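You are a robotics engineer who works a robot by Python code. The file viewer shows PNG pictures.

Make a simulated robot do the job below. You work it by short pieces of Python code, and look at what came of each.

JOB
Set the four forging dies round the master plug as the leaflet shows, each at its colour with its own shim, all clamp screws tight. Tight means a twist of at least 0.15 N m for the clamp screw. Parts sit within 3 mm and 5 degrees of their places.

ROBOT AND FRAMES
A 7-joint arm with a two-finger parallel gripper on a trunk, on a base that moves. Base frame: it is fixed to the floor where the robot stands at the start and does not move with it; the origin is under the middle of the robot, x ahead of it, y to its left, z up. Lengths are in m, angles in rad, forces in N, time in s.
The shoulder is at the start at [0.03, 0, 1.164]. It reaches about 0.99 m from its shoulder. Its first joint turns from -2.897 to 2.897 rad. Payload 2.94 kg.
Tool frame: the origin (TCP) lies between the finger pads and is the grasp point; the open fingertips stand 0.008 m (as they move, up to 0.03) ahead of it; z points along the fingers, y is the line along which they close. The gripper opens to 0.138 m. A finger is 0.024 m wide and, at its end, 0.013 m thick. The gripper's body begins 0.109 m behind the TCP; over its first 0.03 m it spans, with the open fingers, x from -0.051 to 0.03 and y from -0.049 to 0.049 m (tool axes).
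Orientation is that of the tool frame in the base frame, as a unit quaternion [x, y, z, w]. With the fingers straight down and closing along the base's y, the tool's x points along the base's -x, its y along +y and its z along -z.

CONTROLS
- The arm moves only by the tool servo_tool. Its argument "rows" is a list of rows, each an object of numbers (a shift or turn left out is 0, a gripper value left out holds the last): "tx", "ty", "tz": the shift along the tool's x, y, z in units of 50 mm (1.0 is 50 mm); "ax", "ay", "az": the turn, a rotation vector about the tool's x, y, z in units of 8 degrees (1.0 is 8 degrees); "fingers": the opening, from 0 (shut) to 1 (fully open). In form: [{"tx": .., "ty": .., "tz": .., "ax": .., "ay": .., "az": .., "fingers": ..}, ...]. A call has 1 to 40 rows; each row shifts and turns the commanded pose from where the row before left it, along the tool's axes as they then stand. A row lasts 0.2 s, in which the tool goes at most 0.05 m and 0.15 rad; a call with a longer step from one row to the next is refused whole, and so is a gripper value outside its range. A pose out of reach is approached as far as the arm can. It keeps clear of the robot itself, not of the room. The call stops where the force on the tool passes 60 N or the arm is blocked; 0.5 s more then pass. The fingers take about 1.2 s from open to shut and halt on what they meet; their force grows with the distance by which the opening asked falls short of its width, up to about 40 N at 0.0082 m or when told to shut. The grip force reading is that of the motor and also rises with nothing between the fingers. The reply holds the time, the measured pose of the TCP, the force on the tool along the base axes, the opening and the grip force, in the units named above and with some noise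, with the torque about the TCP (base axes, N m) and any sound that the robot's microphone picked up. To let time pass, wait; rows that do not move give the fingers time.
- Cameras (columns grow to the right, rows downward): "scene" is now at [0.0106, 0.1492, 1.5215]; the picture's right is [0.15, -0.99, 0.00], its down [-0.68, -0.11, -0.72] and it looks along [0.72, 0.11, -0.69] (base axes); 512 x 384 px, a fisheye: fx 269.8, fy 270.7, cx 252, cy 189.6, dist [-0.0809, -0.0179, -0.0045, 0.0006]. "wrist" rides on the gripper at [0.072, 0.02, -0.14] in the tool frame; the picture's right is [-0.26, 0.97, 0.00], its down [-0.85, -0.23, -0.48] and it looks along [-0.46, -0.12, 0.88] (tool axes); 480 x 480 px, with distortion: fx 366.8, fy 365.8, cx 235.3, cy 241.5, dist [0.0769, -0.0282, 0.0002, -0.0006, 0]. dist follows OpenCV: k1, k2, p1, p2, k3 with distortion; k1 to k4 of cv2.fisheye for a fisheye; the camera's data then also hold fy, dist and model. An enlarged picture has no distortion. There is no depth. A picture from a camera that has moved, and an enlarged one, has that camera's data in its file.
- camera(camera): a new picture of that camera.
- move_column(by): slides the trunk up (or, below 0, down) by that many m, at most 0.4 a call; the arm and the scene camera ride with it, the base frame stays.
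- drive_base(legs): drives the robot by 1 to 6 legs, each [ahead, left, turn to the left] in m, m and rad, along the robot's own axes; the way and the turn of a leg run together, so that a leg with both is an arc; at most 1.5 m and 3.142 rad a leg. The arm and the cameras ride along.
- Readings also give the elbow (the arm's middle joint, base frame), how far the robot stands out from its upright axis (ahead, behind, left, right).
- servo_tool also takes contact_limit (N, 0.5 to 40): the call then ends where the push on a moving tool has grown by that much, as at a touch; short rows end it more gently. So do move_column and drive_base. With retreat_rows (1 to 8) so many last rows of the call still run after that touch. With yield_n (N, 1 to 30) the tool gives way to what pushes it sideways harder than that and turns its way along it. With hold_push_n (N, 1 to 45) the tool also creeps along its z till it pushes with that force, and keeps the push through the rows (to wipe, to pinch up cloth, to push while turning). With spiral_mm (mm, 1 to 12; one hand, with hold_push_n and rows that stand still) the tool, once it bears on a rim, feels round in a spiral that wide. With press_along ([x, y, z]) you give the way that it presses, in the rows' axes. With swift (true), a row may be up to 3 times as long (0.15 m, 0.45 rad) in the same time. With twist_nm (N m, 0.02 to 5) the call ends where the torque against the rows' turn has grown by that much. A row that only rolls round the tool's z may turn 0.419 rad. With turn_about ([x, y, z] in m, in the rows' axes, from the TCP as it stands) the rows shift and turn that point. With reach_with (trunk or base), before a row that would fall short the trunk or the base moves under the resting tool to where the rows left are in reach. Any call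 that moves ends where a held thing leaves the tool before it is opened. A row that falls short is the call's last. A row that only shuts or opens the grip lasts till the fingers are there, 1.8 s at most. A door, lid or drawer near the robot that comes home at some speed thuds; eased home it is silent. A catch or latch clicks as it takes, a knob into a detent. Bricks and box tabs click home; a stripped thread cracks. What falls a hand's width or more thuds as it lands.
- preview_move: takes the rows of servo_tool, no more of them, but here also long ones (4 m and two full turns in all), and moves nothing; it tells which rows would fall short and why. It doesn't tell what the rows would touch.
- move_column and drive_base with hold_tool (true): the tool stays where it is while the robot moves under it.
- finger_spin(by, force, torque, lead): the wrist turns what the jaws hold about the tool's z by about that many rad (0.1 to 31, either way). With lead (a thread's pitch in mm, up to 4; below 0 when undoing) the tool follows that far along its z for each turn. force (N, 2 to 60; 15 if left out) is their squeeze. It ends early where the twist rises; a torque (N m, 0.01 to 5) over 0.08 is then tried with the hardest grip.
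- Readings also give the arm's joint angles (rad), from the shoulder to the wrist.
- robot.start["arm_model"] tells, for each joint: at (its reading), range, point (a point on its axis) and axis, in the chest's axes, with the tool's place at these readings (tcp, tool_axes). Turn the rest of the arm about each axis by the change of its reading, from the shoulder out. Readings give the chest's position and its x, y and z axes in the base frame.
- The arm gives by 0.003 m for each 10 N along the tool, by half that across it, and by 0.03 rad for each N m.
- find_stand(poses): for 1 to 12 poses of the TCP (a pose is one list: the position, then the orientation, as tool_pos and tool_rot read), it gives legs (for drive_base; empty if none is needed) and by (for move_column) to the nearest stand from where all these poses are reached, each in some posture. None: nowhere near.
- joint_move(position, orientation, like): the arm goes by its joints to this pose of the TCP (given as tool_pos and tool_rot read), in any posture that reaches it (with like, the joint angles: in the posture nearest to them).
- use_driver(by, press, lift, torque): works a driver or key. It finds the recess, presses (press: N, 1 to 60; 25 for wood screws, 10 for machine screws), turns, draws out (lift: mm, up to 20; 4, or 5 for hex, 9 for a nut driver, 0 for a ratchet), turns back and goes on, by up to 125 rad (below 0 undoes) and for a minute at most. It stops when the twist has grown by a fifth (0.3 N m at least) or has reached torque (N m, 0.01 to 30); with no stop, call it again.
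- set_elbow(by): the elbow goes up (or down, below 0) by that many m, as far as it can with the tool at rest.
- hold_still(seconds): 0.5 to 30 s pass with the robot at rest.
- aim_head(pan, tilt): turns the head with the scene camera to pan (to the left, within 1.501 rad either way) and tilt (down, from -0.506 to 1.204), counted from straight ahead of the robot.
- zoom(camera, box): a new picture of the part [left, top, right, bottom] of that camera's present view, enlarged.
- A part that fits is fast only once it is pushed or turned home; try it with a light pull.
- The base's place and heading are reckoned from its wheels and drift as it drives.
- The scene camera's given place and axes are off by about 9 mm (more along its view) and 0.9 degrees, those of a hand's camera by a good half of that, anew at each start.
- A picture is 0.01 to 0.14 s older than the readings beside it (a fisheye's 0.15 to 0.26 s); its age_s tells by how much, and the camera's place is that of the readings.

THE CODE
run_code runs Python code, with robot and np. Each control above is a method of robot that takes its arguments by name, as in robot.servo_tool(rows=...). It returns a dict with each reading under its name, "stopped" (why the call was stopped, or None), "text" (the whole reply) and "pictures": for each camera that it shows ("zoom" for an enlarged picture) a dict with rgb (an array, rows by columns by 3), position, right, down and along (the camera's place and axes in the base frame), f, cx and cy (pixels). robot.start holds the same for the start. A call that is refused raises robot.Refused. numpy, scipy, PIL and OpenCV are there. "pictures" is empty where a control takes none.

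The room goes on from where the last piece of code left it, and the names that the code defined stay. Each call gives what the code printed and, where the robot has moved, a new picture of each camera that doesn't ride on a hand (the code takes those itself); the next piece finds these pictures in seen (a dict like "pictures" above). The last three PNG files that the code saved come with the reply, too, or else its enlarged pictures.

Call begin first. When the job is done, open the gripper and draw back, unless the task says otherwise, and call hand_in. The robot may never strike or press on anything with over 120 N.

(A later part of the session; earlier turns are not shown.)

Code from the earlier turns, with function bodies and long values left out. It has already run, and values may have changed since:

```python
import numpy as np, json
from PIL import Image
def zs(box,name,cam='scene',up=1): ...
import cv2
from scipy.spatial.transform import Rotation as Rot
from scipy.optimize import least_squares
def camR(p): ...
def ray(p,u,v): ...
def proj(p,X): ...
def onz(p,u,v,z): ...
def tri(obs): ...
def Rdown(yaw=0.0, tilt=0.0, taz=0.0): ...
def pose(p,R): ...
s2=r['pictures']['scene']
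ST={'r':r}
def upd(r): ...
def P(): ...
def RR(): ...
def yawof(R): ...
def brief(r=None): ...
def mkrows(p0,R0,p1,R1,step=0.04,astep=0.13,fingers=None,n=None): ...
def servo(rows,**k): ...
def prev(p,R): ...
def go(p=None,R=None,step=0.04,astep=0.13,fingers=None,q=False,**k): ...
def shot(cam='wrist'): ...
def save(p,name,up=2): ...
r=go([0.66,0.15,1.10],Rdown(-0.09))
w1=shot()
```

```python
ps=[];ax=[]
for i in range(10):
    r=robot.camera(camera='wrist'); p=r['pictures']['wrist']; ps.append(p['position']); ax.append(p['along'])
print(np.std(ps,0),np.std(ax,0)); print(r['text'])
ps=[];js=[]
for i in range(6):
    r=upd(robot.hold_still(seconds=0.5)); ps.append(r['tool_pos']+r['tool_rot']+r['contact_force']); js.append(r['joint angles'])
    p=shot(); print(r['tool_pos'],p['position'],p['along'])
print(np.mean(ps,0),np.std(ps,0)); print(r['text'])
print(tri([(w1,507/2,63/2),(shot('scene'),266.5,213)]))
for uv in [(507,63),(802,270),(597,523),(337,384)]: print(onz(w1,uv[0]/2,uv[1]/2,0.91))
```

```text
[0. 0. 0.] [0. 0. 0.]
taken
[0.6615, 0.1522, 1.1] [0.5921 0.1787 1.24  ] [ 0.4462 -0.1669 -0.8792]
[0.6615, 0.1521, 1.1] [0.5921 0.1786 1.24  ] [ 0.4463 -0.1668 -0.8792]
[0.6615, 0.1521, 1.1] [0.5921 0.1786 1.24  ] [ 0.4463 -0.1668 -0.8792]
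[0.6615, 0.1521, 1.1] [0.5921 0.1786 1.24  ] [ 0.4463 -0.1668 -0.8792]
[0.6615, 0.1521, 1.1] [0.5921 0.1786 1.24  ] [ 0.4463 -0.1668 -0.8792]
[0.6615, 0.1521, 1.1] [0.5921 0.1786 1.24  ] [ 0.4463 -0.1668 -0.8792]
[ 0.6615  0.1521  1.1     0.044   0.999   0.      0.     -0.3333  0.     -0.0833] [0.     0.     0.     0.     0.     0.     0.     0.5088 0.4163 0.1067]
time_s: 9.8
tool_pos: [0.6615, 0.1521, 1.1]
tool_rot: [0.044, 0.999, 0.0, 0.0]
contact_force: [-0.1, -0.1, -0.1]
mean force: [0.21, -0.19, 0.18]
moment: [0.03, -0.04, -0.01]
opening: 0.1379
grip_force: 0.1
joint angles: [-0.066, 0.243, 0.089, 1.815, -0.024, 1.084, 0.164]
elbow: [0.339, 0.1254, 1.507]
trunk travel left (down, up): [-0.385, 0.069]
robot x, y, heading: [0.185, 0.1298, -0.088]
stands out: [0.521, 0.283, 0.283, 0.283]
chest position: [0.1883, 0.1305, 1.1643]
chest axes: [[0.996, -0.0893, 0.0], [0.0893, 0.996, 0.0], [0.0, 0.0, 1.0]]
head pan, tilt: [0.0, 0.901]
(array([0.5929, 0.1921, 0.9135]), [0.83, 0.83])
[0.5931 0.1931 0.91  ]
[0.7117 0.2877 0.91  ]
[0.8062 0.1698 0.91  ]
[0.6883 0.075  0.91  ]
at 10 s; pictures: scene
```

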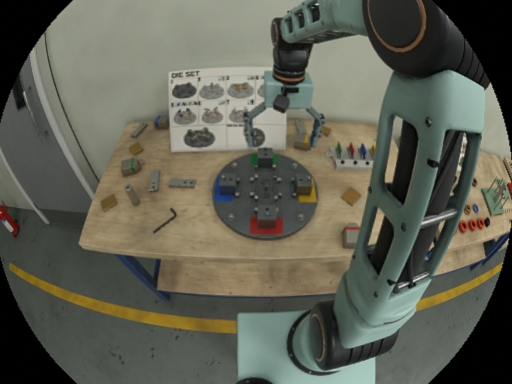

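```python
def settle(t=0.5): return upd(robot.hold_still(seconds=t))
def zoom_at(p,X,half=40,cam='wrist'):
    u,v=proj(p,X)[0]; H,W=p['rgb'].shape[:2]
    if not(0<u<W and 0<v<H): return None
    u=min(max(u,half),W-half); v=min(max(v,half),H-half)
    return robot.zoom(camera=cam,box=[float(u-half),float(v-half),float(u+half),float(v+half)])['pictures']['zoom']
H0=np.array([[0.5931,0.1931,0.91],[0.7117,0.2877,0.91],[0.8062,0.1698,0.91],[0.6883,0.075,0.91]])
C0=H0.mean(0)
views=[]
def capture():
    settle(); p=shot(); zz=[zoom_at(p,h) for h in H0]
    views.append(dict(p=p,z=zz,tp=P(),tq=ST['r']['tool_rot'])); 
def dirv(a): return np.array([np.cos(a),np.sin(a),0.])
capture()
for yaw,back,z in [(0.7,0.05,1.08),(1.5,0.05,1.06),(2.3,0.04,1.10),(-0.09,0.03,1.03),(-0.9,0.05,1.08),(-1.7,0.05,1.06),(-2.4,0.04,1.10)]:
    t=C0-back*dirv(yaw); t[2]=z
    if abs(yawof(RR())-yaw)>2: go([t[0],t[1],1.10],Rdown((yawof(RR())+yaw)/2),q=True)
    r=go(t,Rdown(yaw)); print(r['joint angles'])
    if r['stopped']: break
    capture()
def sheet(ims,name,cols=4,sz=240):
    rows=(len(ims)+cols-1)//cols; S=Image.new('RGB',(cols*sz,rows*sz))
    for i,im in enumerate(ims):
        if im is None: continue
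        im=im['rgb'] if isinstance(im,dict) else im
        S.paste(Image.fromarray(im).resize((sz,sz),Image.LANCZOS),((i%cols)*sz,(i//cols)*sz))
    S.save(name)
sheet([v['p'] for v in views],'a.png',4,400)
sheet([z for v in views for z in v['z']],'b.png',8,180)
```

```text
t 12.2 p [0.662, 0.1472, 1.0794] yaw 0.700 z [-0.001  0.002 -1.   ] F [-0.3, -0.4, -0.6] M [-0.03, -0.05, 0.01] open 0.1379 g 0.0 stop None
[0.028, 0.267, 0.188, 1.848, -0.056, 1.031, -0.606]
t 14.4 p [0.6963, 0.1331, 1.0601] yaw 1.506 z [ 0.004  0.001 -1.   ] F [-0.6, -0.5, -0.8] M [-0.02, 0.0, 0.03] open 0.1379 g 0.3 stop None
[0.147, 0.38, 0.305, 1.761, -0.131, 1.016, -1.389]
t 16.6 p [0.7265, 0.1507, 1.0998] yaw 2.304 z [-0.005 -0.002 -1.   ] F [0.2, 0.3, 0.4] M [-0.03, -0.01, -0.02] open 0.1379 g 0.1 stop None
[0.209, 0.447, 0.464, 1.567, -0.213, 1.183, -2.096]
t 21.8 p [0.6681, 0.1839, 1.0307] yaw -0.086 z [-0.008  0.002 -1.   ] F [-0.4, -0.5, 0.3] M [0.0, 0.03, -0.01] open 0.1379 g 0.1 stop None
[-0.143, 0.36, 0.084, 1.871, -0.033, 0.918, 0.239]
t 24.2 p [0.6701, 0.2204, 1.0812] yaw -0.909 z [-0.001  0.003 -1.   ] F [-0.1, -0.1, 0.2] M [0.03, 0.02, 0.02] open 0.1379 g 0.1 stop None
[-0.321, 0.307, -0.037, 1.785, 0.016, 1.049, 1.098]
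t 26.5 p [0.706, 0.2313, 1.0577] yaw -1.700 z [ 0.  0. -1.] F [-0.4, -0.3, 0.6] M [0.0, 0.02, 0.01] open 0.1379 g 0.1 stop None
[-0.431, 0.431, -0.173, 1.676, 0.082, 1.042, 1.843]
t 28.6 p [0.7308, 0.2091, 1.1001] yaw -2.401 z [ 0.002  0.001 -1.   ] F [-0.1, 0.5, 1.2] M [-0.04, 0.0, 0.02] open 0.1379 g 0.1 stop None
[-0.483, 0.45, -0.323, 1.536, 0.152, 1.18, 2.445]
at 29 s; pictures: scene, a.png, b.png
```

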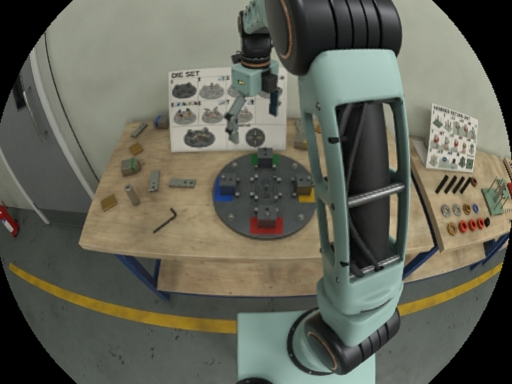

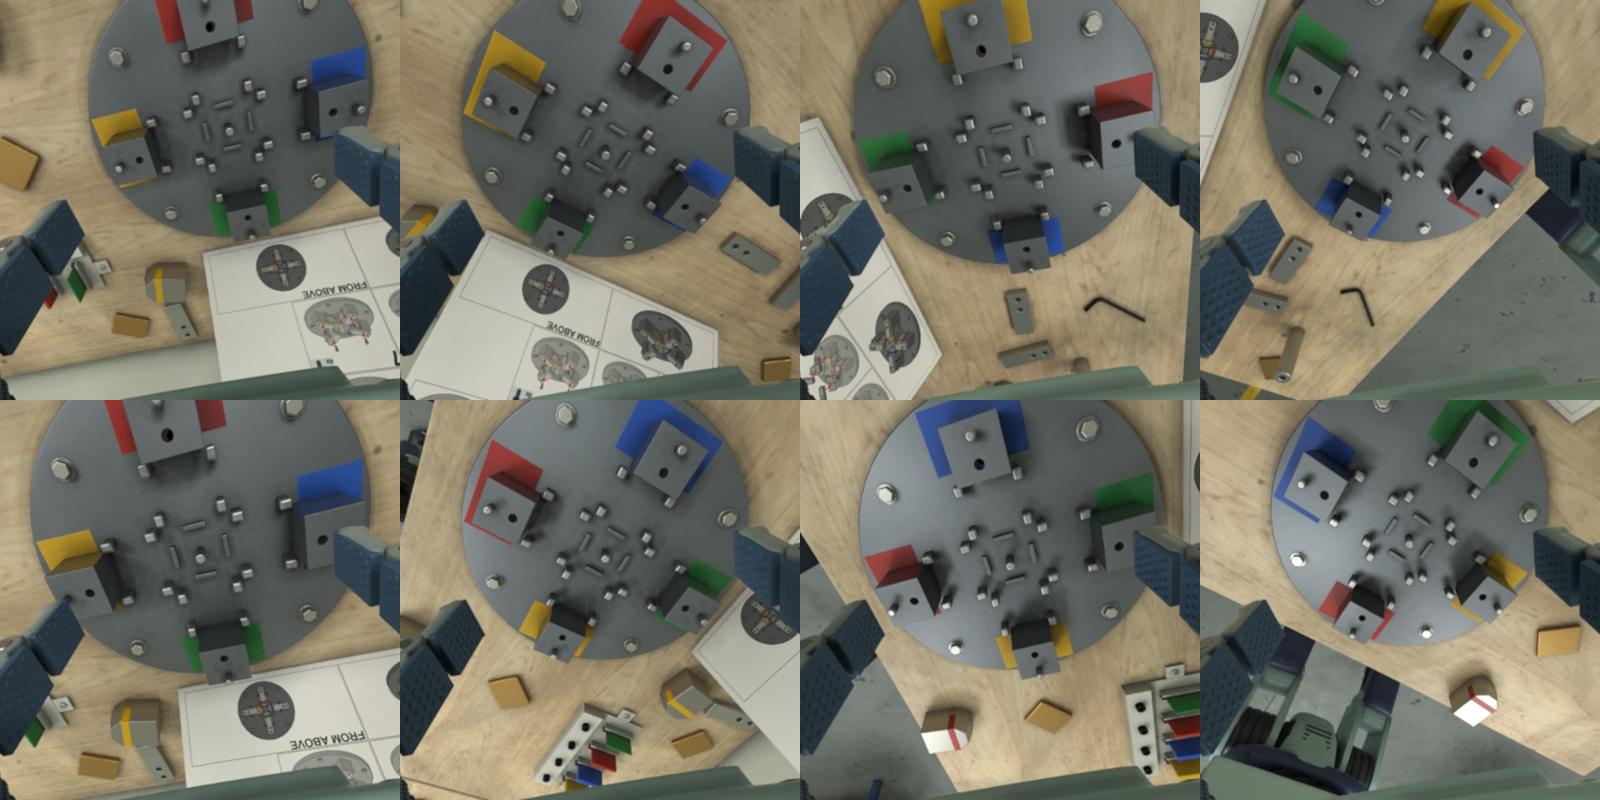

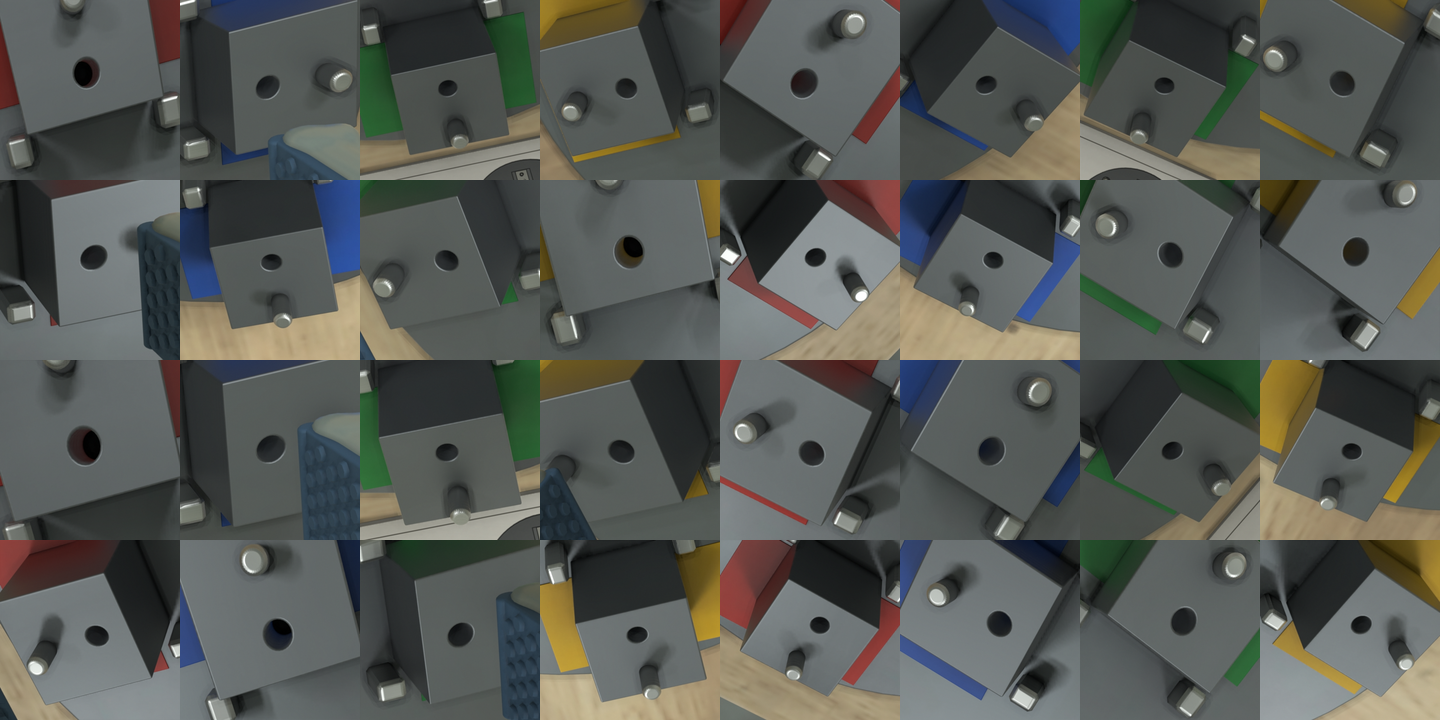

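```python
from scipy import ndimage as ndi
def darkhole(z,uv=None,rad=70,frac=0.72,amin=300,amax=9000):
    g=cv2.GaussianBlur(z['rgb'].astype(np.float32).mean(2),(0,0),1.2)
    if uv is None: uv=(g.shape[1]/2,g.shape[0]/2)
    yy,xx=np.mgrid[:g.shape[0],:g.shape[1]]; d=np.hypot(xx-uv[0],yy-uv[1])
    bg=np.percentile(g[d<rad*1.2],60)
    lab,n=ndi.label(g<bg*frac); best=None
    for i in range(1,n+1):
        m=lab==i; a=m.sum()
        if a<amin or a>amax: continue
        c=(xx[m].mean(),yy[m].mean()); dd=np.hypot(c[0]-uv[0],c[1]-uv[1])
        if dd<rad and (best is None or dd<best[0]): best=(dd,m)
    if best is None: return None
    cs=cv2.findContours(best[1].astype(np.uint8),cv2.RETR_EXTERNAL,cv2.CHAIN_APPROX_NONE)[0]
    c=max(cs,key=len); e=cv2.fitEllipse(c); return e
obs=[];ims=[]
for i,v in enumerate(views):
    for j,z in enumerate(v['z']):
        e=darkhole(z,proj(z,H0[j])[0]); im=z['rgb'].copy()
        if e: obs.append((i,j,z,e[0][0],e[0][1])); cv2.ellipse(im,e,(0,255,0),1)
        c=np.array(e[0] if e else (240,240)).astype(int); ims.append(np.ascontiguousarray(im[c[1]-70:c[1]+70,c[0]-70:c[0]+70]))
sheet(ims,'a.png',8,180)
def corr(p,x):
    q=dict(p); R=camR(p); R2=R@Rot.from_rotvec(x[3:6]).as_matrix()
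    q['position']=np.array(p['position'])+R@x[:3]; q['right'],q['down'],q['along']=R2.T
    return q
def res(x):
    out=[]
    for i,j,z,u,v in obs:
        q=corr(z,x[:6]); X=x[6+3*j:9+3*j]; d=np.linalg.norm(X-q['position'])
        out+=list((proj(q,X)[0]-[u,v])/z['f']*d*1000)
    return np.array(out)
sol=least_squares(res,np.r_[np.zeros(6),H0.ravel()],x_scale=0.001)
print(sol.x[:6]); Hs=sol.x[6:].reshape(4,3); print(Hs); rr=res(sol.x); print(rr.std()); print(rr.reshape(-1,8).round(2))
cov=np.linalg.inv(sol.jac.T@sol.jac)*rr.var(); print(np.sqrt(np.diag(cov))*1000)
print(np.linalg.norm(Hs-Hs.mean(0),axis=1),Hs.mean(0))
```

```text
[-0.0038  0.0096 -0.0097 -0.0071  0.0098 -0.0029]
[[0.5972 0.1887 0.9342]
 [0.711  0.2815 0.9342]
 [0.8039 0.1677 0.934 ]
 [0.69   0.0749 0.9342]]
0.4644302095870413
[[ 0.54 -0.31  0.57 -0.31  0.46 -0.22  0.41  0.04]
 [ 0.4  -0.67  0.51 -0.43  0.17  0.14 -0.16 -0.3 ]
 [-0.76  0.15 -0.7   0.18 -0.92  0.35 -0.52  0.18]
 [ 0.2  -0.16  0.02 -0.13  0.34 -0.6   0.75 -0.12]
 [-0.1   0.57 -0.55  0.01 -0.02 -0.33  0.25  0.24]
 [-0.32  0.48  0.04  0.46 -0.15  0.54 -0.33  0.68]
 [ 0.3  -0.64  0.48 -0.66  0.11 -0.84  0.18 -1.01]
 [-0.29  0.67 -0.1   0.79 -0.34  0.89 -0.57  0.41]]
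[ 1.1143  9.5285 17.666   2.5709  3.963   5.5026  0.5584  0.6799 20.1832  0.6752  0.5538 20.2134  0.5538  0.6786 20.1885  0.67    0.5537 20.1677]
[0.1039 0.1038 0.1039 0.1038] [0.7005 0.1782 0.9341]
at 29 s; pictures: a.png
```

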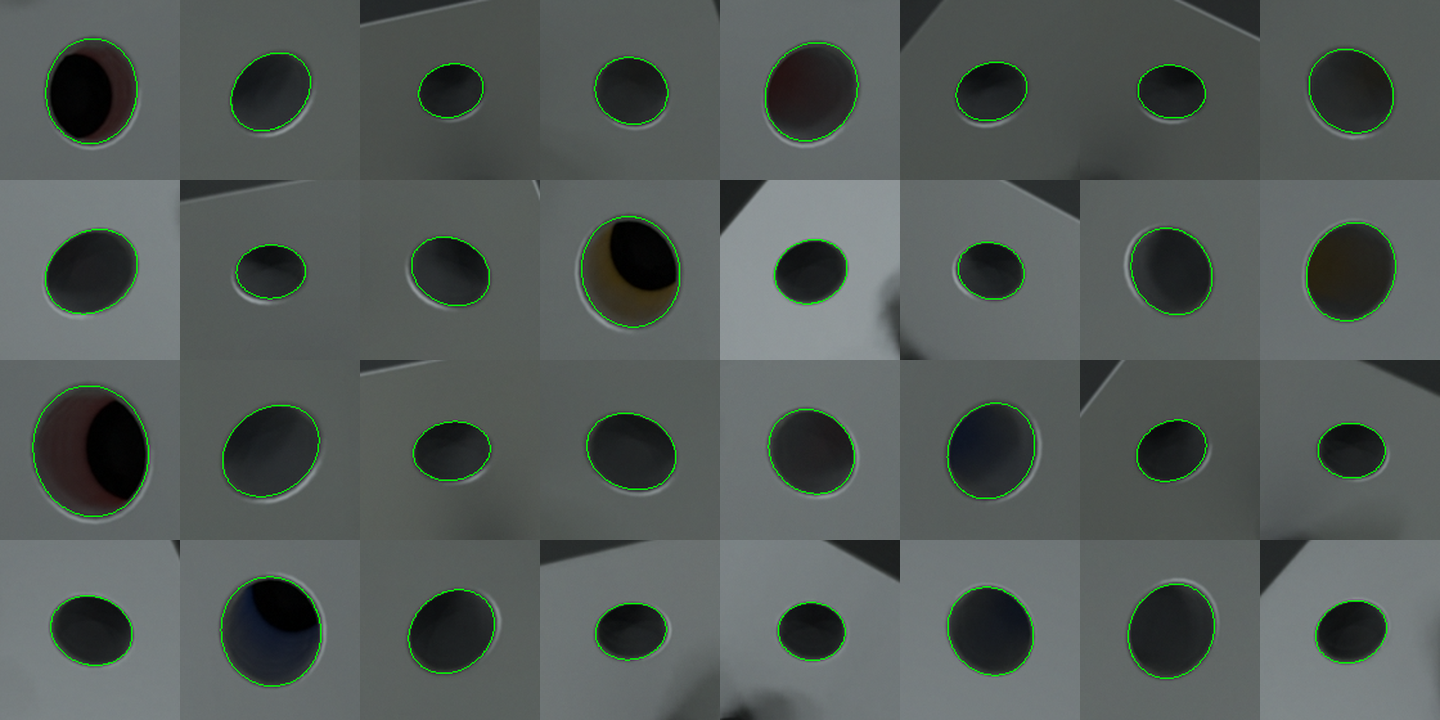

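```python
H0=Hs.copy(); H0[:,2]=0.92; C0=H0.mean(0)
go([0.68,0.18,1.12],Rdown(-1.2),q=True)
for yaw,tilt,taz,t in [(-0.09,0,0,[0.63,0.18,1.17]),(-0.09,0.35,0,[0.60,0.18,1.05]),(-0.09,-0.4,0,[0.71,0.18,1.07]),(-0.09,0.4,1.57,[0.66,0.13,1.07]),(-0.09,0.4,-1.57,[0.66,0.25,1.07]),(1.48,-0.4,1.57,[0.70,0.20,1.07]),(0.7,0,0,[0.66,0.13,1.15]),(-1.66,-0.4,-1.57,[0.70,0.16,1.07])]:
    r=go(t,Rdown(yaw,tilt,taz)); print(r['joint angles'])
    if r['stopped']: break
    capture()
obs=[];ims=[]
for i,v in enumerate(views):
    for j,z in enumerate(v['z']):
        if z is None: ims.append(None); continue
        e=darkhole(z,proj(z,H0[j])[0],rad=80); im=z['rgb'].copy()
        if e: obs.append((i,j,z,e[0][0],e[0][1])); cv2.ellipse(im,e,(0,255,0),1)
        ims.append(im)
sheet(ims[32:],'a.png',8,180); sheet([v['p'] for v in views[8:]],'b.png',4,400)
```

```text
t 33.8 p [0.6304, 0.1805, 1.1681] yaw -0.090 z [-0.    -0.006 -1.   ] F [0.5, 1.0, 0.3] M [0.01, 0.0, -0.04] open 0.1379 g 0.0 stop None
[-0.241, 0.108, -0.023, 1.785, -0.002, 1.248, 0.218]
t 37.6 p [0.5984, 0.1825, 1.0506] yaw -0.090 z [ 0.341 -0.001 -0.94 ] F [-0.2, 0.2, 0.5] M [0.0, 0.02, 0.0] open 0.1379 g 0.1 stop None
[1.536, 0.162, 1.881, 2.386, -0.489, 0.513, 0.723]
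t 39.9 p [0.7109, 0.1785, 1.0691] yaw -0.084 z [-0.388  0.004 -0.921] F [0.2, -1.1, -0.7] M [-0.01, -0.02, 0.0] open 0.1379 g 0.0 stop None
[0.298, 0.876, 0.883, 1.227, -0.482, 1.682, 0.538]
t 41.9 p [0.6574, 0.1322, 1.0687] yaw -0.090 z [ 0.003  0.39  -0.921] F [0.6, -0.2, -0.4] M [0.06, 0.01, -0.02] open 0.1379 g 0.1 stop None
[1.056, 0.649, 1.236, 1.868, -0.239, 1.037, 0.22]
t 44.2 p [0.6639, 0.2475, 1.0713] yaw -0.103 z [-0.005 -0.398 -0.917] F [-0.4, 0.5, 0.2] M [0.03, -0.04, 0.01] open 0.1379 g 0.0 stop None
[0.058, 0.585, 0.855, 1.682, -0.752, 1.422, 1.031]
t 47.7 p [0.6983, 0.2019, 1.0697] yaw 1.491 z [ 0.002 -0.382 -0.924] F [0.5, 0.0, 0.1] M [-0.02, 0.0, -0.03] open 0.1379 g 0.0 stop None
[0.305, 0.754, 1.127, 1.639, -0.965, 1.532, -0.55]
t 50.0 p [0.6601, 0.1301, 1.151] yaw 0.702 z [ 0.    -0.006 -1.   ] F [0.6, -0.3, 0.3] M [-0.01, 0.01, 0.0] open 0.1379 g 0.0 stop None
[0.916, 0.489, 1.347, 1.728, -0.496, 1.33, -0.258]
t 54.7 p [0.7003, 0.1582, 1.0693] yaw -1.658 z [-0.003  0.397 -0.918] F [0.4, -1.0, 0.3] M [0.04, 0.02, 0.0] open 0.1379 g 0.0 stop None
[0.641, 0.517, 0.759, 1.73, 0.068, 1.04, 1.592]
at 55 s; pictures: scene, a.png, b.png
```

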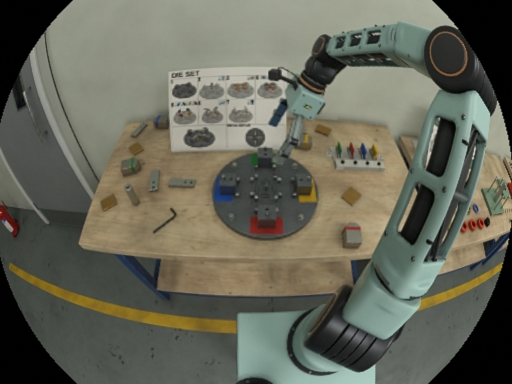

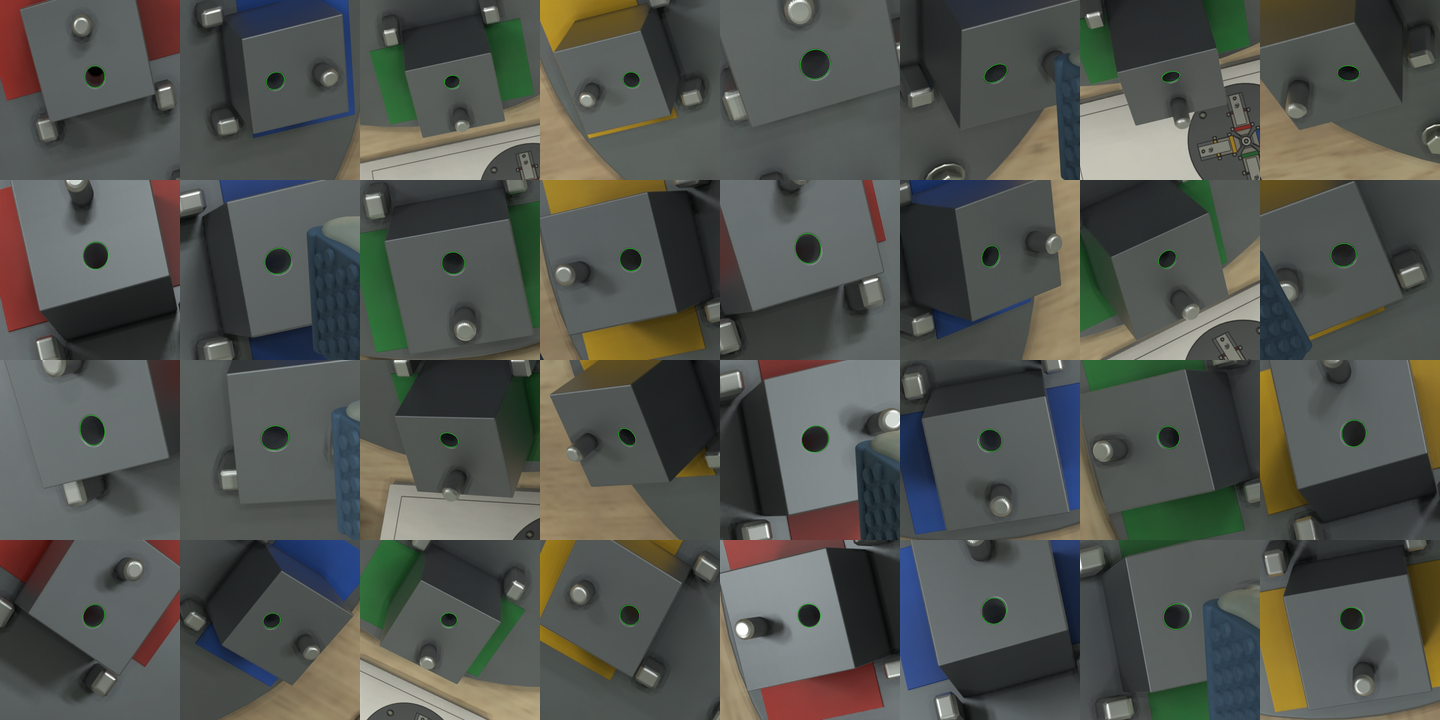

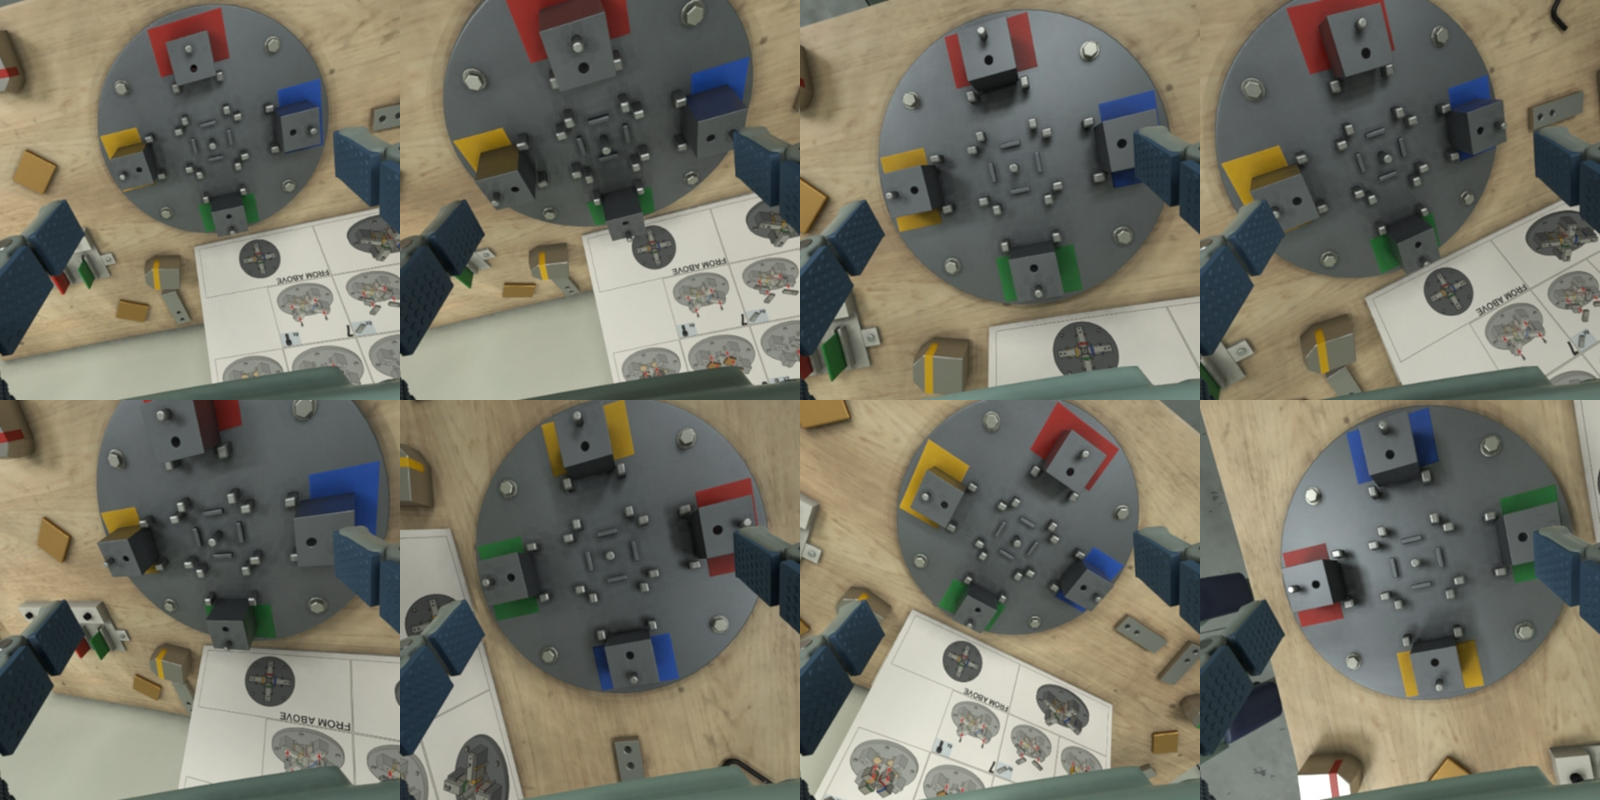

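```python
sol=least_squares(res,np.r_[np.zeros(6),H0.ravel()],x_scale=0.001)
print(sol.x[:6]); Hs=sol.x[6:].reshape(4,3); print(Hs); rr=res(sol.x); print(rr.std()); print(rr.reshape(-1,8).round(2))
cov=np.linalg.inv(sol.jac.T@sol.jac)*rr.var(); print(np.sqrt(np.diag(cov))*1000)
print(np.linalg.norm(Hs-Hs.mean(0),axis=1),Hs.mean(0))
go([0.66,0.16,1.10],Rdown(-0.09))
r=upd(robot.set_elbow(by=0.2)); print(r['text'])
```

```text
[-0.0008  0.0037  0.006  -0.0008  0.0009  0.0007]
[[0.598  0.1894 0.9181]
 [0.7118 0.281  0.918 ]
 [0.8035 0.1671 0.9177]
 [0.6896 0.0755 0.9179]]
0.6164649512050436
[[ 0.48 -0.17  0.68 -0.25  0.65 -0.04  0.58 -0.1 ]
 [-0.05 -0.36  0.42  0.17  0.05  0.34 -0.19 -0.18]
 [-1.08  0.29 -1.01  0.63 -1.08  0.11 -1.06  0.14]
 [-0.1   0.23 -0.36 -0.05  0.19 -0.58  0.   -0.09]
 [-0.63  0.63 -0.93  0.11 -0.36 -0.02 -0.05  0.06]
 [-0.07  0.52 -0.15  0.63 -0.01  0.89 -0.27  0.92]
 [ 0.24 -0.94  0.29 -0.92  0.01 -1.06  0.23 -0.71]
 [-0.29  0.72  0.07  0.67 -0.7   0.81 -0.42  0.63]
 [-0.88 -0.9  -0.91 -0.73 -0.85 -0.6  -0.9  -0.78]
 [-0.43  0.53 -0.43  0.79 -0.25  1.   -0.29  0.69]
 [-0.46 -0.88 -0.46 -0.99 -0.47 -0.85 -0.42 -0.89]
 [ 1.16  0.83  0.75  1.04  0.62  0.72  0.87  0.22]
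 [ 1.21 -0.7   1.21 -1.14  1.66 -0.63  1.59 -0.37]
 [ 0.28 -0.47  0.19  0.03  0.09 -0.09 -0.08 -0.26]
 [ 0.12 -0.01  0.25  0.02  0.36 -0.17  0.49 -0.17]
 [ 0.27  0.43  0.3   0.61  0.1   0.34  0.29  0.51]]
[0.7346 0.6216 1.5947 1.9286 2.6631 4.9575 0.5295 0.5673 0.4747 0.5685 0.5341 0.4903 0.567  0.5868 0.5188 0.5771 0.5482 0.509 ]
[0.1033 0.1033 0.1033 0.1033] [0.7007 0.1783 0.9179]
t 58.2 p [0.66, 0.1625, 1.101] yaw -0.092 z [ 0.004 -0.006 -1.   ] F [-0.6, 0.1, 0.3] M [-0.02, 0.0, 0.02] open 0.1379 g 0.0 stop None
time_s: 59.3
tool_pos: [0.6591, 0.1623, 1.1002]
tool_rot: [0.048, 0.999, -0.002, 0.003]
contact_force: [0.1, 0.5, 0.1]
moment: [-0.01, -0.02, -0.02]
opening: 0.1379
grip_force: 0.0
joint angles: [0.321, 0.271, 0.576, 1.824, -0.169, 1.091, 0.323]
elbow: [0.3394, 0.0938, 1.5031]
out of reach, approached as far as the arm can: row 1
trunk travel left (down, up): [-0.385, 0.069]
robot x, y, heading: [0.185, 0.1299, -0.088]
stands out: [0.517, 0.283, 0.283, 0.283]
chest position: [0.19, 0.1309, 1.164]
chest axes: [[0.996, -0.0893, 0.0001], [0.0893, 0.996, -0.0002], [-0.0001, 0.0003, 1.0]]
head pan, tilt: [0.0, 0.901]
at 59 s; pictures: scene
```

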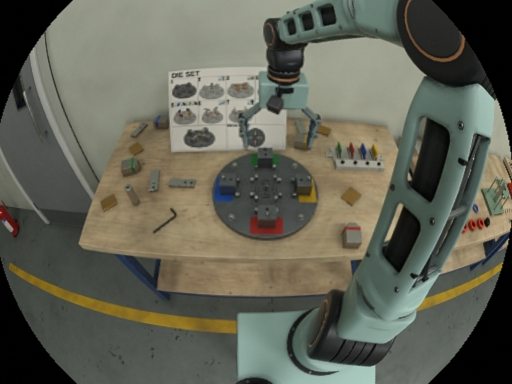

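```python
HE=sol.x[:6].copy()
RH=0.1033; ZP=0.918
# plate frame: origin at centre (z as in base frame), x toward green, y toward blue
HP=np.array([[-RH,0,ZP],[0,RH,ZP],[RH,0,ZP],[0,-RH,ZP]])
PL=dict(c=np.array([0.7007,0.1783,0.]),a=float(np.arctan2(*(Hs[2]-Hs[0])[[1,0]])))
def Rz(a): return Rot.from_euler('z',a).as_matrix()
def p2w(X): return np.array(X,float)@Rz(PL['a']).T+PL['c']
def w2p(X): return (np.array(X,float)-PL['c'])@Rz(PL['a'])
def cc(p): return corr(p,HE)
def toplate(q,x=np.zeros(6)):
    q=dict(q); R=Rot.from_rotvec(x[3:]).as_matrix()@Rz(-PL['a'])@camR(q)
    q['position']=w2p(q['position'])+x[:3]; q['right'],q['down'],q['along']=R.T; return q
def fixview(ob,st=0.003,sr=0.003,sy=0.005):
    # ob: list of (picture, u, v, X in plate frame)
    def f(x):
        o=[]
        for z,u,v,X in ob:
            q=toplate(cc(z),x); d=np.linalg.norm(X-q['position']); o+=list((proj(q,X)[0]-[u,v])/z['f']*d/0.00007)
        return np.r_[o,x[:3]/st,x[3:5]/sr,x[5]/sy]
    s=least_squares(f,np.zeros(6),x_scale=0.001); return s.x,np.abs(s.fun[:-6]).max()*0.07
for i,v in enumerate(views):
    v['x'],e=fixview([(z,u,vv,HP[j]) for ii,j,z,u,vv in obs if ii==i]); print(i,(v['x']*1000).round(1),round(e,2))
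def ortho(q,c,half,z,n=960,ang=0):
    # rectified at height z; picture up = +x (turned by ang), left = +y
    t=(np.arange(n)+0.5)/n*2*half-half
    a,b=np.meshgrid(t,t); L=np.stack([-b,-a,0*a],-1).reshape(-1,3)@Rz(ang).T+np.array([c[0],c[1],z])
    m=49; ts=np.linspace(0,n-1,m)
    uv=proj(q,L).reshape(n,n,2).astype(np.float32)
    return cv2.remap(q['rgb'],uv[...,0],uv[...,1],cv2.INTER_CUBIC)
def grid(im,c,half,stp=0.01,ang=0):
    im=im.copy(); n=im.shape[0]; ov=im.copy(); c=Rz(-ang)@np.array([c[0],c[1],0])
    for k in range(int(np.ceil((c[0]-half)/stp)),int(np.floor((c[0]+half)/stp))+1):
        r=int(round((c[0]+half-k*stp)/(2*half)*n-0.5)); cv2.line(ov,(0,r),(n,r),(0,255,255),1); cv2.putText(im,'%g'%round(k*stp*1000,1),(2,r-2),0,0.45,(255,255,0),1);cv2.putText(ov,'%g'%round(k*stp*1000,1),(2,r-2),0,0.45,(255,255,0),1)
    for k in range(int(np.ceil((c[1]-half)/stp)),int(np.floor((c[1]+half)/stp))+1):
        r=int(round((c[1]+half-k*stp)/(2*half)*n-0.5)); cv2.line(ov,(r,0),(r,n),(0,255,255),1); cv2.putText(im,'%g'%round(k*stp*1000,1),(r+2,12),0,0.45,(255,255,0),1);cv2.putText(ov,'%g'%round(k*stp*1000,1),(r+2,12),0,0.45,(255,255,0),1)
    return cv2.addWeighted(im,0.65,ov,0.35,0)
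# sharpness of the mean rectified picture at each height, for some patches
qs=[toplate(cc(v['p']),v['x']) for v in views]
def sweep(c,half,zs_,sel=range(16),n=40):
    out=[]
    for z in zs_:
        S=np.array([ortho(qs[i],c,half,z,n).mean(2) for i in sel]).reshape(len(sel),-1); S=(S-S.mean(1,keepdims=True))/(S.std(1,keepdims=True)+1e-6)
        out.append((S.mean(0)**2).mean())
    return round(float(zs_[int(np.argmax(out))]),4),round(max(out),2)
zs_=np.arange(0.85,0.95,0.001)
for n,c,h in [('cpin',(0,0),.005),('stop',(0.023,0),.008),('stop2',(0,0.023),.008),('ppin',(-0.123,0),.005),('red patch',(-0.145,0.037),.008),('red patch2',(-0.095,-0.037),.008),('bolt',(-0.097,0.097),.008)]:
    print(n,sweep(c,h,zs_))
for z,nm in [(0.872,'a.png'),(0.892,'b.png'),(0.918,'c.png')]:
    im=np.median([ortho(q,(0,0),0.17,z,1020) for q in qs],0).astype(np.uint8); save(grid(im,(0,0),0.17,0.02),nm,1)
```

```text
0 [-1.1  0.1 -0.4  1.  -3.5  0.9] 0.04
1 [-1.4 -1.3 -0.   3.5 -4.3  1.5] 0.06
2 [ 0.6 -1.3 -0.4  4.7 -1.3 -0.5] 0.04
3 [ 0.8 -1.4 -0.6  3.8  2.9 -2.4] 0.04
4 [-0.9 -1.2 -1.3  1.8 -4.9  1.7] 0.04
5 [-1.2  0.6 -0.1 -3.4 -4.6 -0.5] 0.05
6 [ 0.4  1.7 -1.2 -4.  -0.2 -0.3] 0.03
7 [ 0.7  0.8 -1.2 -3.3  4.5 -0.4] 0.04
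8 [-2.2 -0.5 -0.7 -0.3 -3.5 -0.4] 0.04
9 [-1.1 -0.5 -1.  -0.1 -6.4  0.2] 0.04
10 [-1.7 -0.6 -0.   1.2 -2.6  0. ] 0.04
11 [-0.8  0.9 -0.6  0.3 -5.  -3. ] 0.03
12 [-1.8  0.5 -1.5  0.4 -4.1  4. ] 0.03
13 [ 0.2 -1.1  0.5  2.9  1.2  1.2] 0.04
14 [-1.3 -1.1 -1.3  3.8 -3.2  0. ] 0.04
15 [ 0.   0.6 -0.1 -3.3 -0.3  0.5] 0.06
cpin (0.894, np.float64(0.88))
stop (0.875, np.float64(0.75))
stop2 (0.875, np.float64(0.74))
ppin (0.931, np.float64(0.49))
red patch (0.881, np.float64(0.18))
red patch2 (0.887, np.float64(0.67))
bolt (0.877, np.float64(0.69))
at 59 s; pictures: a.png, b.png, c.png
```

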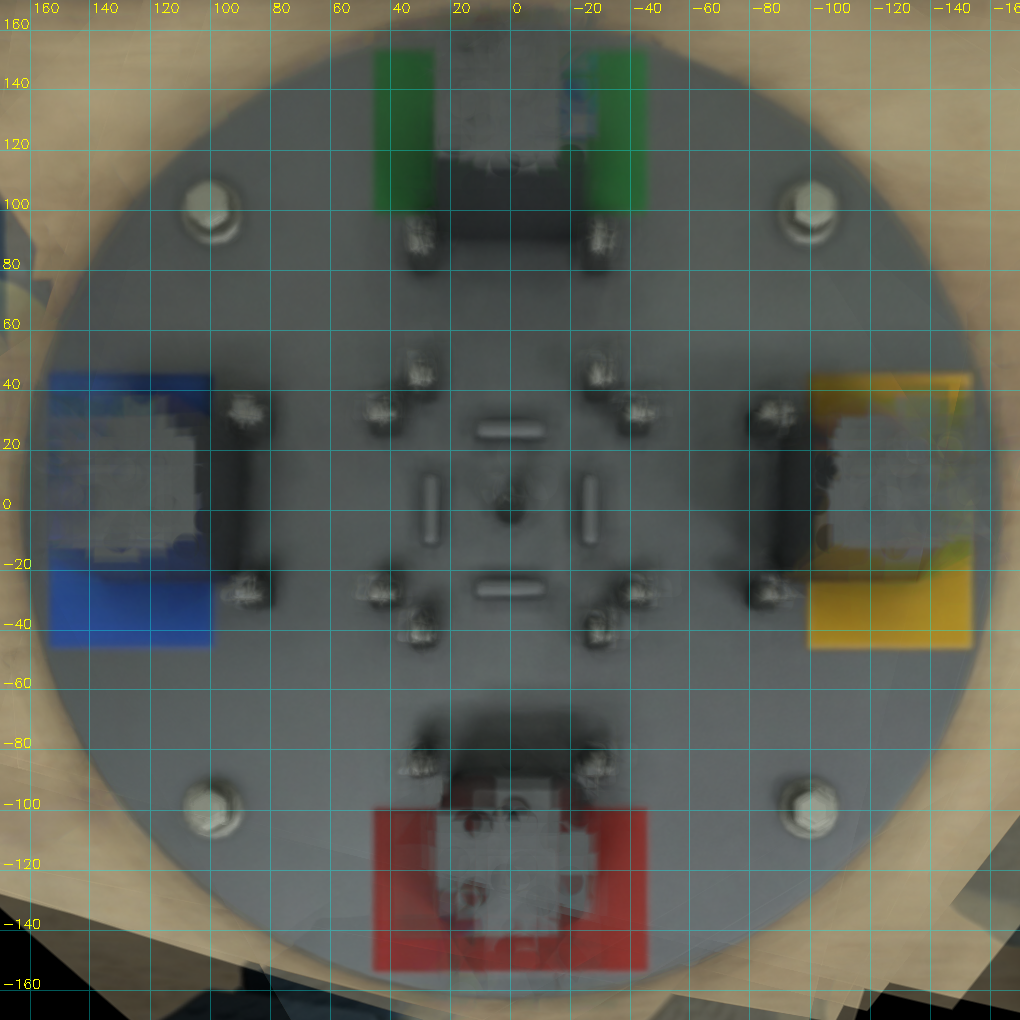

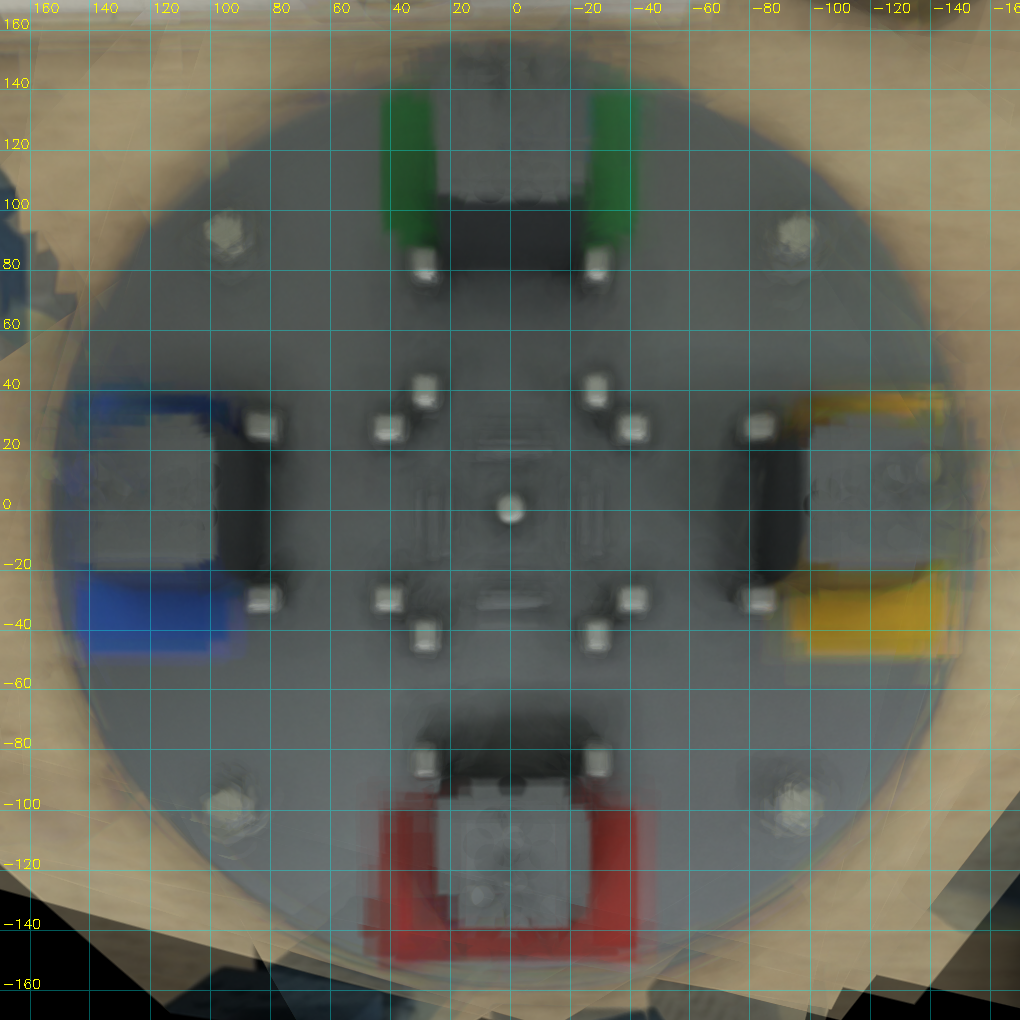

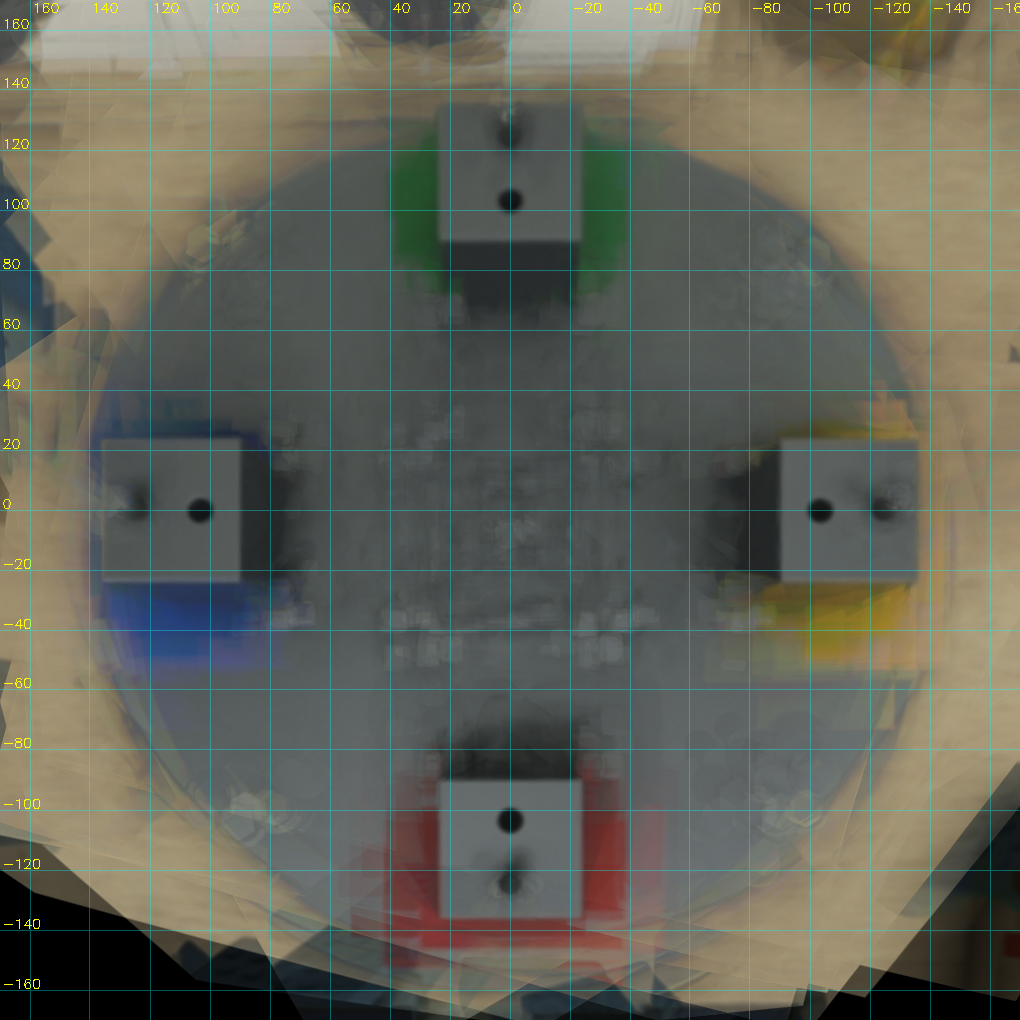

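```python
nv=len(views)
def pert(q,x,tp):
    q=dict(q); dR=Rot.from_rotvec(x[3:]).as_matrix(); R=dR@camR(q)
    q['position']=tp+dR@(q['position']-tp)+x[:3]; q['right'],q['down'],q['along']=R.T; return q
OB=[(i,j,camR(z),np.array(z['position']),np.array([(u-z['cx'])/z['f'],(v-z['cy'])/z['f']])) for i,j,z,u,v in obs]
def resj(x):
    he=x[:6]; c=x[6:9]; a=x[9]; rh=x[10]; pv=x[11:].reshape(-1,6); o=[]
    Hh=np.array([[-rh,0,0],[0,rh,0],[rh,0,0],[0,-rh,0]])@Rz(a).T+c
    dH=Rot.from_rotvec(he[3:]).as_matrix(); dV=Rot.from_rotvec(pv[:,3:]).as_matrix()
    for i,j,R,pos,m in OB:
        tp=views[i]['tp']+np.array([0,0,0.1]); pos2=tp+dV[i]@(pos+R@he[:3]-tp)+pv[i,:3]; R2=dV[i]@R@dH
        Xc=R2.T@(Hh[j]-pos2); o+=list((Xc[:2]/Xc[2]-m)*Xc[2]/0.00005)
    return np.r_[o,(pv[:,:3]/0.0006).ravel(),(pv[:,3:]/0.0015).ravel()]
x0=np.r_[HE,0.7007,0.1783,ZP,PL['a'],RH,np.zeros(6*nv)]
sj=least_squares(resj,x0,x_scale=0.001); print(sj.x[:11]); print((sj.x[11:].reshape(-1,6)*1000).round(1))
cov=np.linalg.inv(sj.jac.T@sj.jac); print(np.sqrt(np.diag(cov))[:11]*1000, sj.fun[:2*len(OB)].std())
```

```text
[-0.0013  0.002   0.0058 -0.0063  0.0028  0.0007  0.7007  0.1784  0.9183 -0.1072  0.1033]
[[ 0.1  0.4  0.2  1.   0.5  0.7]
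 [-0.4 -0.   0.7 -0.1 -0.8  1.3]
 [ 0.7  0.1  0.3 -0.  -1.6 -0.7]
 [ 0.  -0.2  0.1  0.5 -0.5 -2.5]
 [ 0.5 -0.8 -0.6  1.1 -0.4  1.4]
 [-0.2 -0.3  0.6 -0.4 -0.9 -0.7]
 [ 0.3  0.4 -0.5  0.8 -0.4 -0.4]
 [-0.4 -0.  -0.4  0.4  1.4 -0.6]
 [-0.9 -0.3 -0.2 -0.4  1.3 -0.6]
 [ 0.2 -0.4  0.4 -0.3 -1.2  0.1]
 [-0.5 -0.2  0.1  0.5  1.4 -0.2]
 [ 0.8  0.7  0.   0.2 -0.5 -1.1]
 [-0.1  0.9 -0.7  0.7  0.3  1.8]
 [ 0.   0.2  0.6 -0.7  0.6  1. ]
 [-0.2  0.1 -0.6  0.3  0.1 -0.2]
 [ 0.  -0.4  0.   0.3 -0.   0.2]]
[0.2763 0.3925 1.5033 0.459  0.8989 1.5916 0.1851 0.184  0.6996 1.7604 0.4465] 0.32130985392890604
at 59 s; pictures: none, as the robot has not moved
```

```python
HE=sj.x[:6].copy(); PL['c']=np.r_[sj.x[6:8],0.]; PL['a']=float(sj.x[9]); ZP=0.9183; HP[:,2]=ZP
for i,v in enumerate(views):
    v['x'],e=fixview([(z,u,vv,HP[j]) for ii,j,z,u,vv in obs if ii==i],st=0.001,sr=0.002)
qs=[toplate(cc(v['p']),v['x']) for v in views]
A=PL['a']
S={}
def look(name,t,yaw,tilt=0,taz=0):
    r=go(t,Rdown(yaw,tilt,taz)); settle(); S[name]=cc(shot()); return S[name]
look('r1',[0.58,-0.08,1.06],A); save(S['r1'],'a.png')
look('r2',[0.74,-0.12,1.08],A); save(S['r2'],'b.png')
look('r3',[0.76,-0.10,1.08],A-1.2); save(S['r3'],'c.png')
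```

```text
t 61.2 p [0.5815, -0.0806, 1.0592] yaw -0.098 z [-0.002  0.01  -1.   ] F [-0.9, 1.0, -0.2] M [-0.06, 0.01, 0.01] open 0.1379 g 0.0 stop None
t 63.1 p [0.7402, -0.1205, 1.08] yaw -0.110 z [-0.002  0.    -1.   ] F [0.2, -1.3, -0.4] M [0.01, -0.05, 0.01] open 0.1379 g 0.1 stop None
t 66.0 p [0.7606, -0.0996, 1.0802] yaw -1.310 z [-0.003 -0.    -1.   ] F [-0.3, -0.2, -0.5] M [0.03, -0.01, 0.04] open 0.1379 g 0.1 stop None
at 67 s; pictures: scene, a.png, b.png, c.png
```

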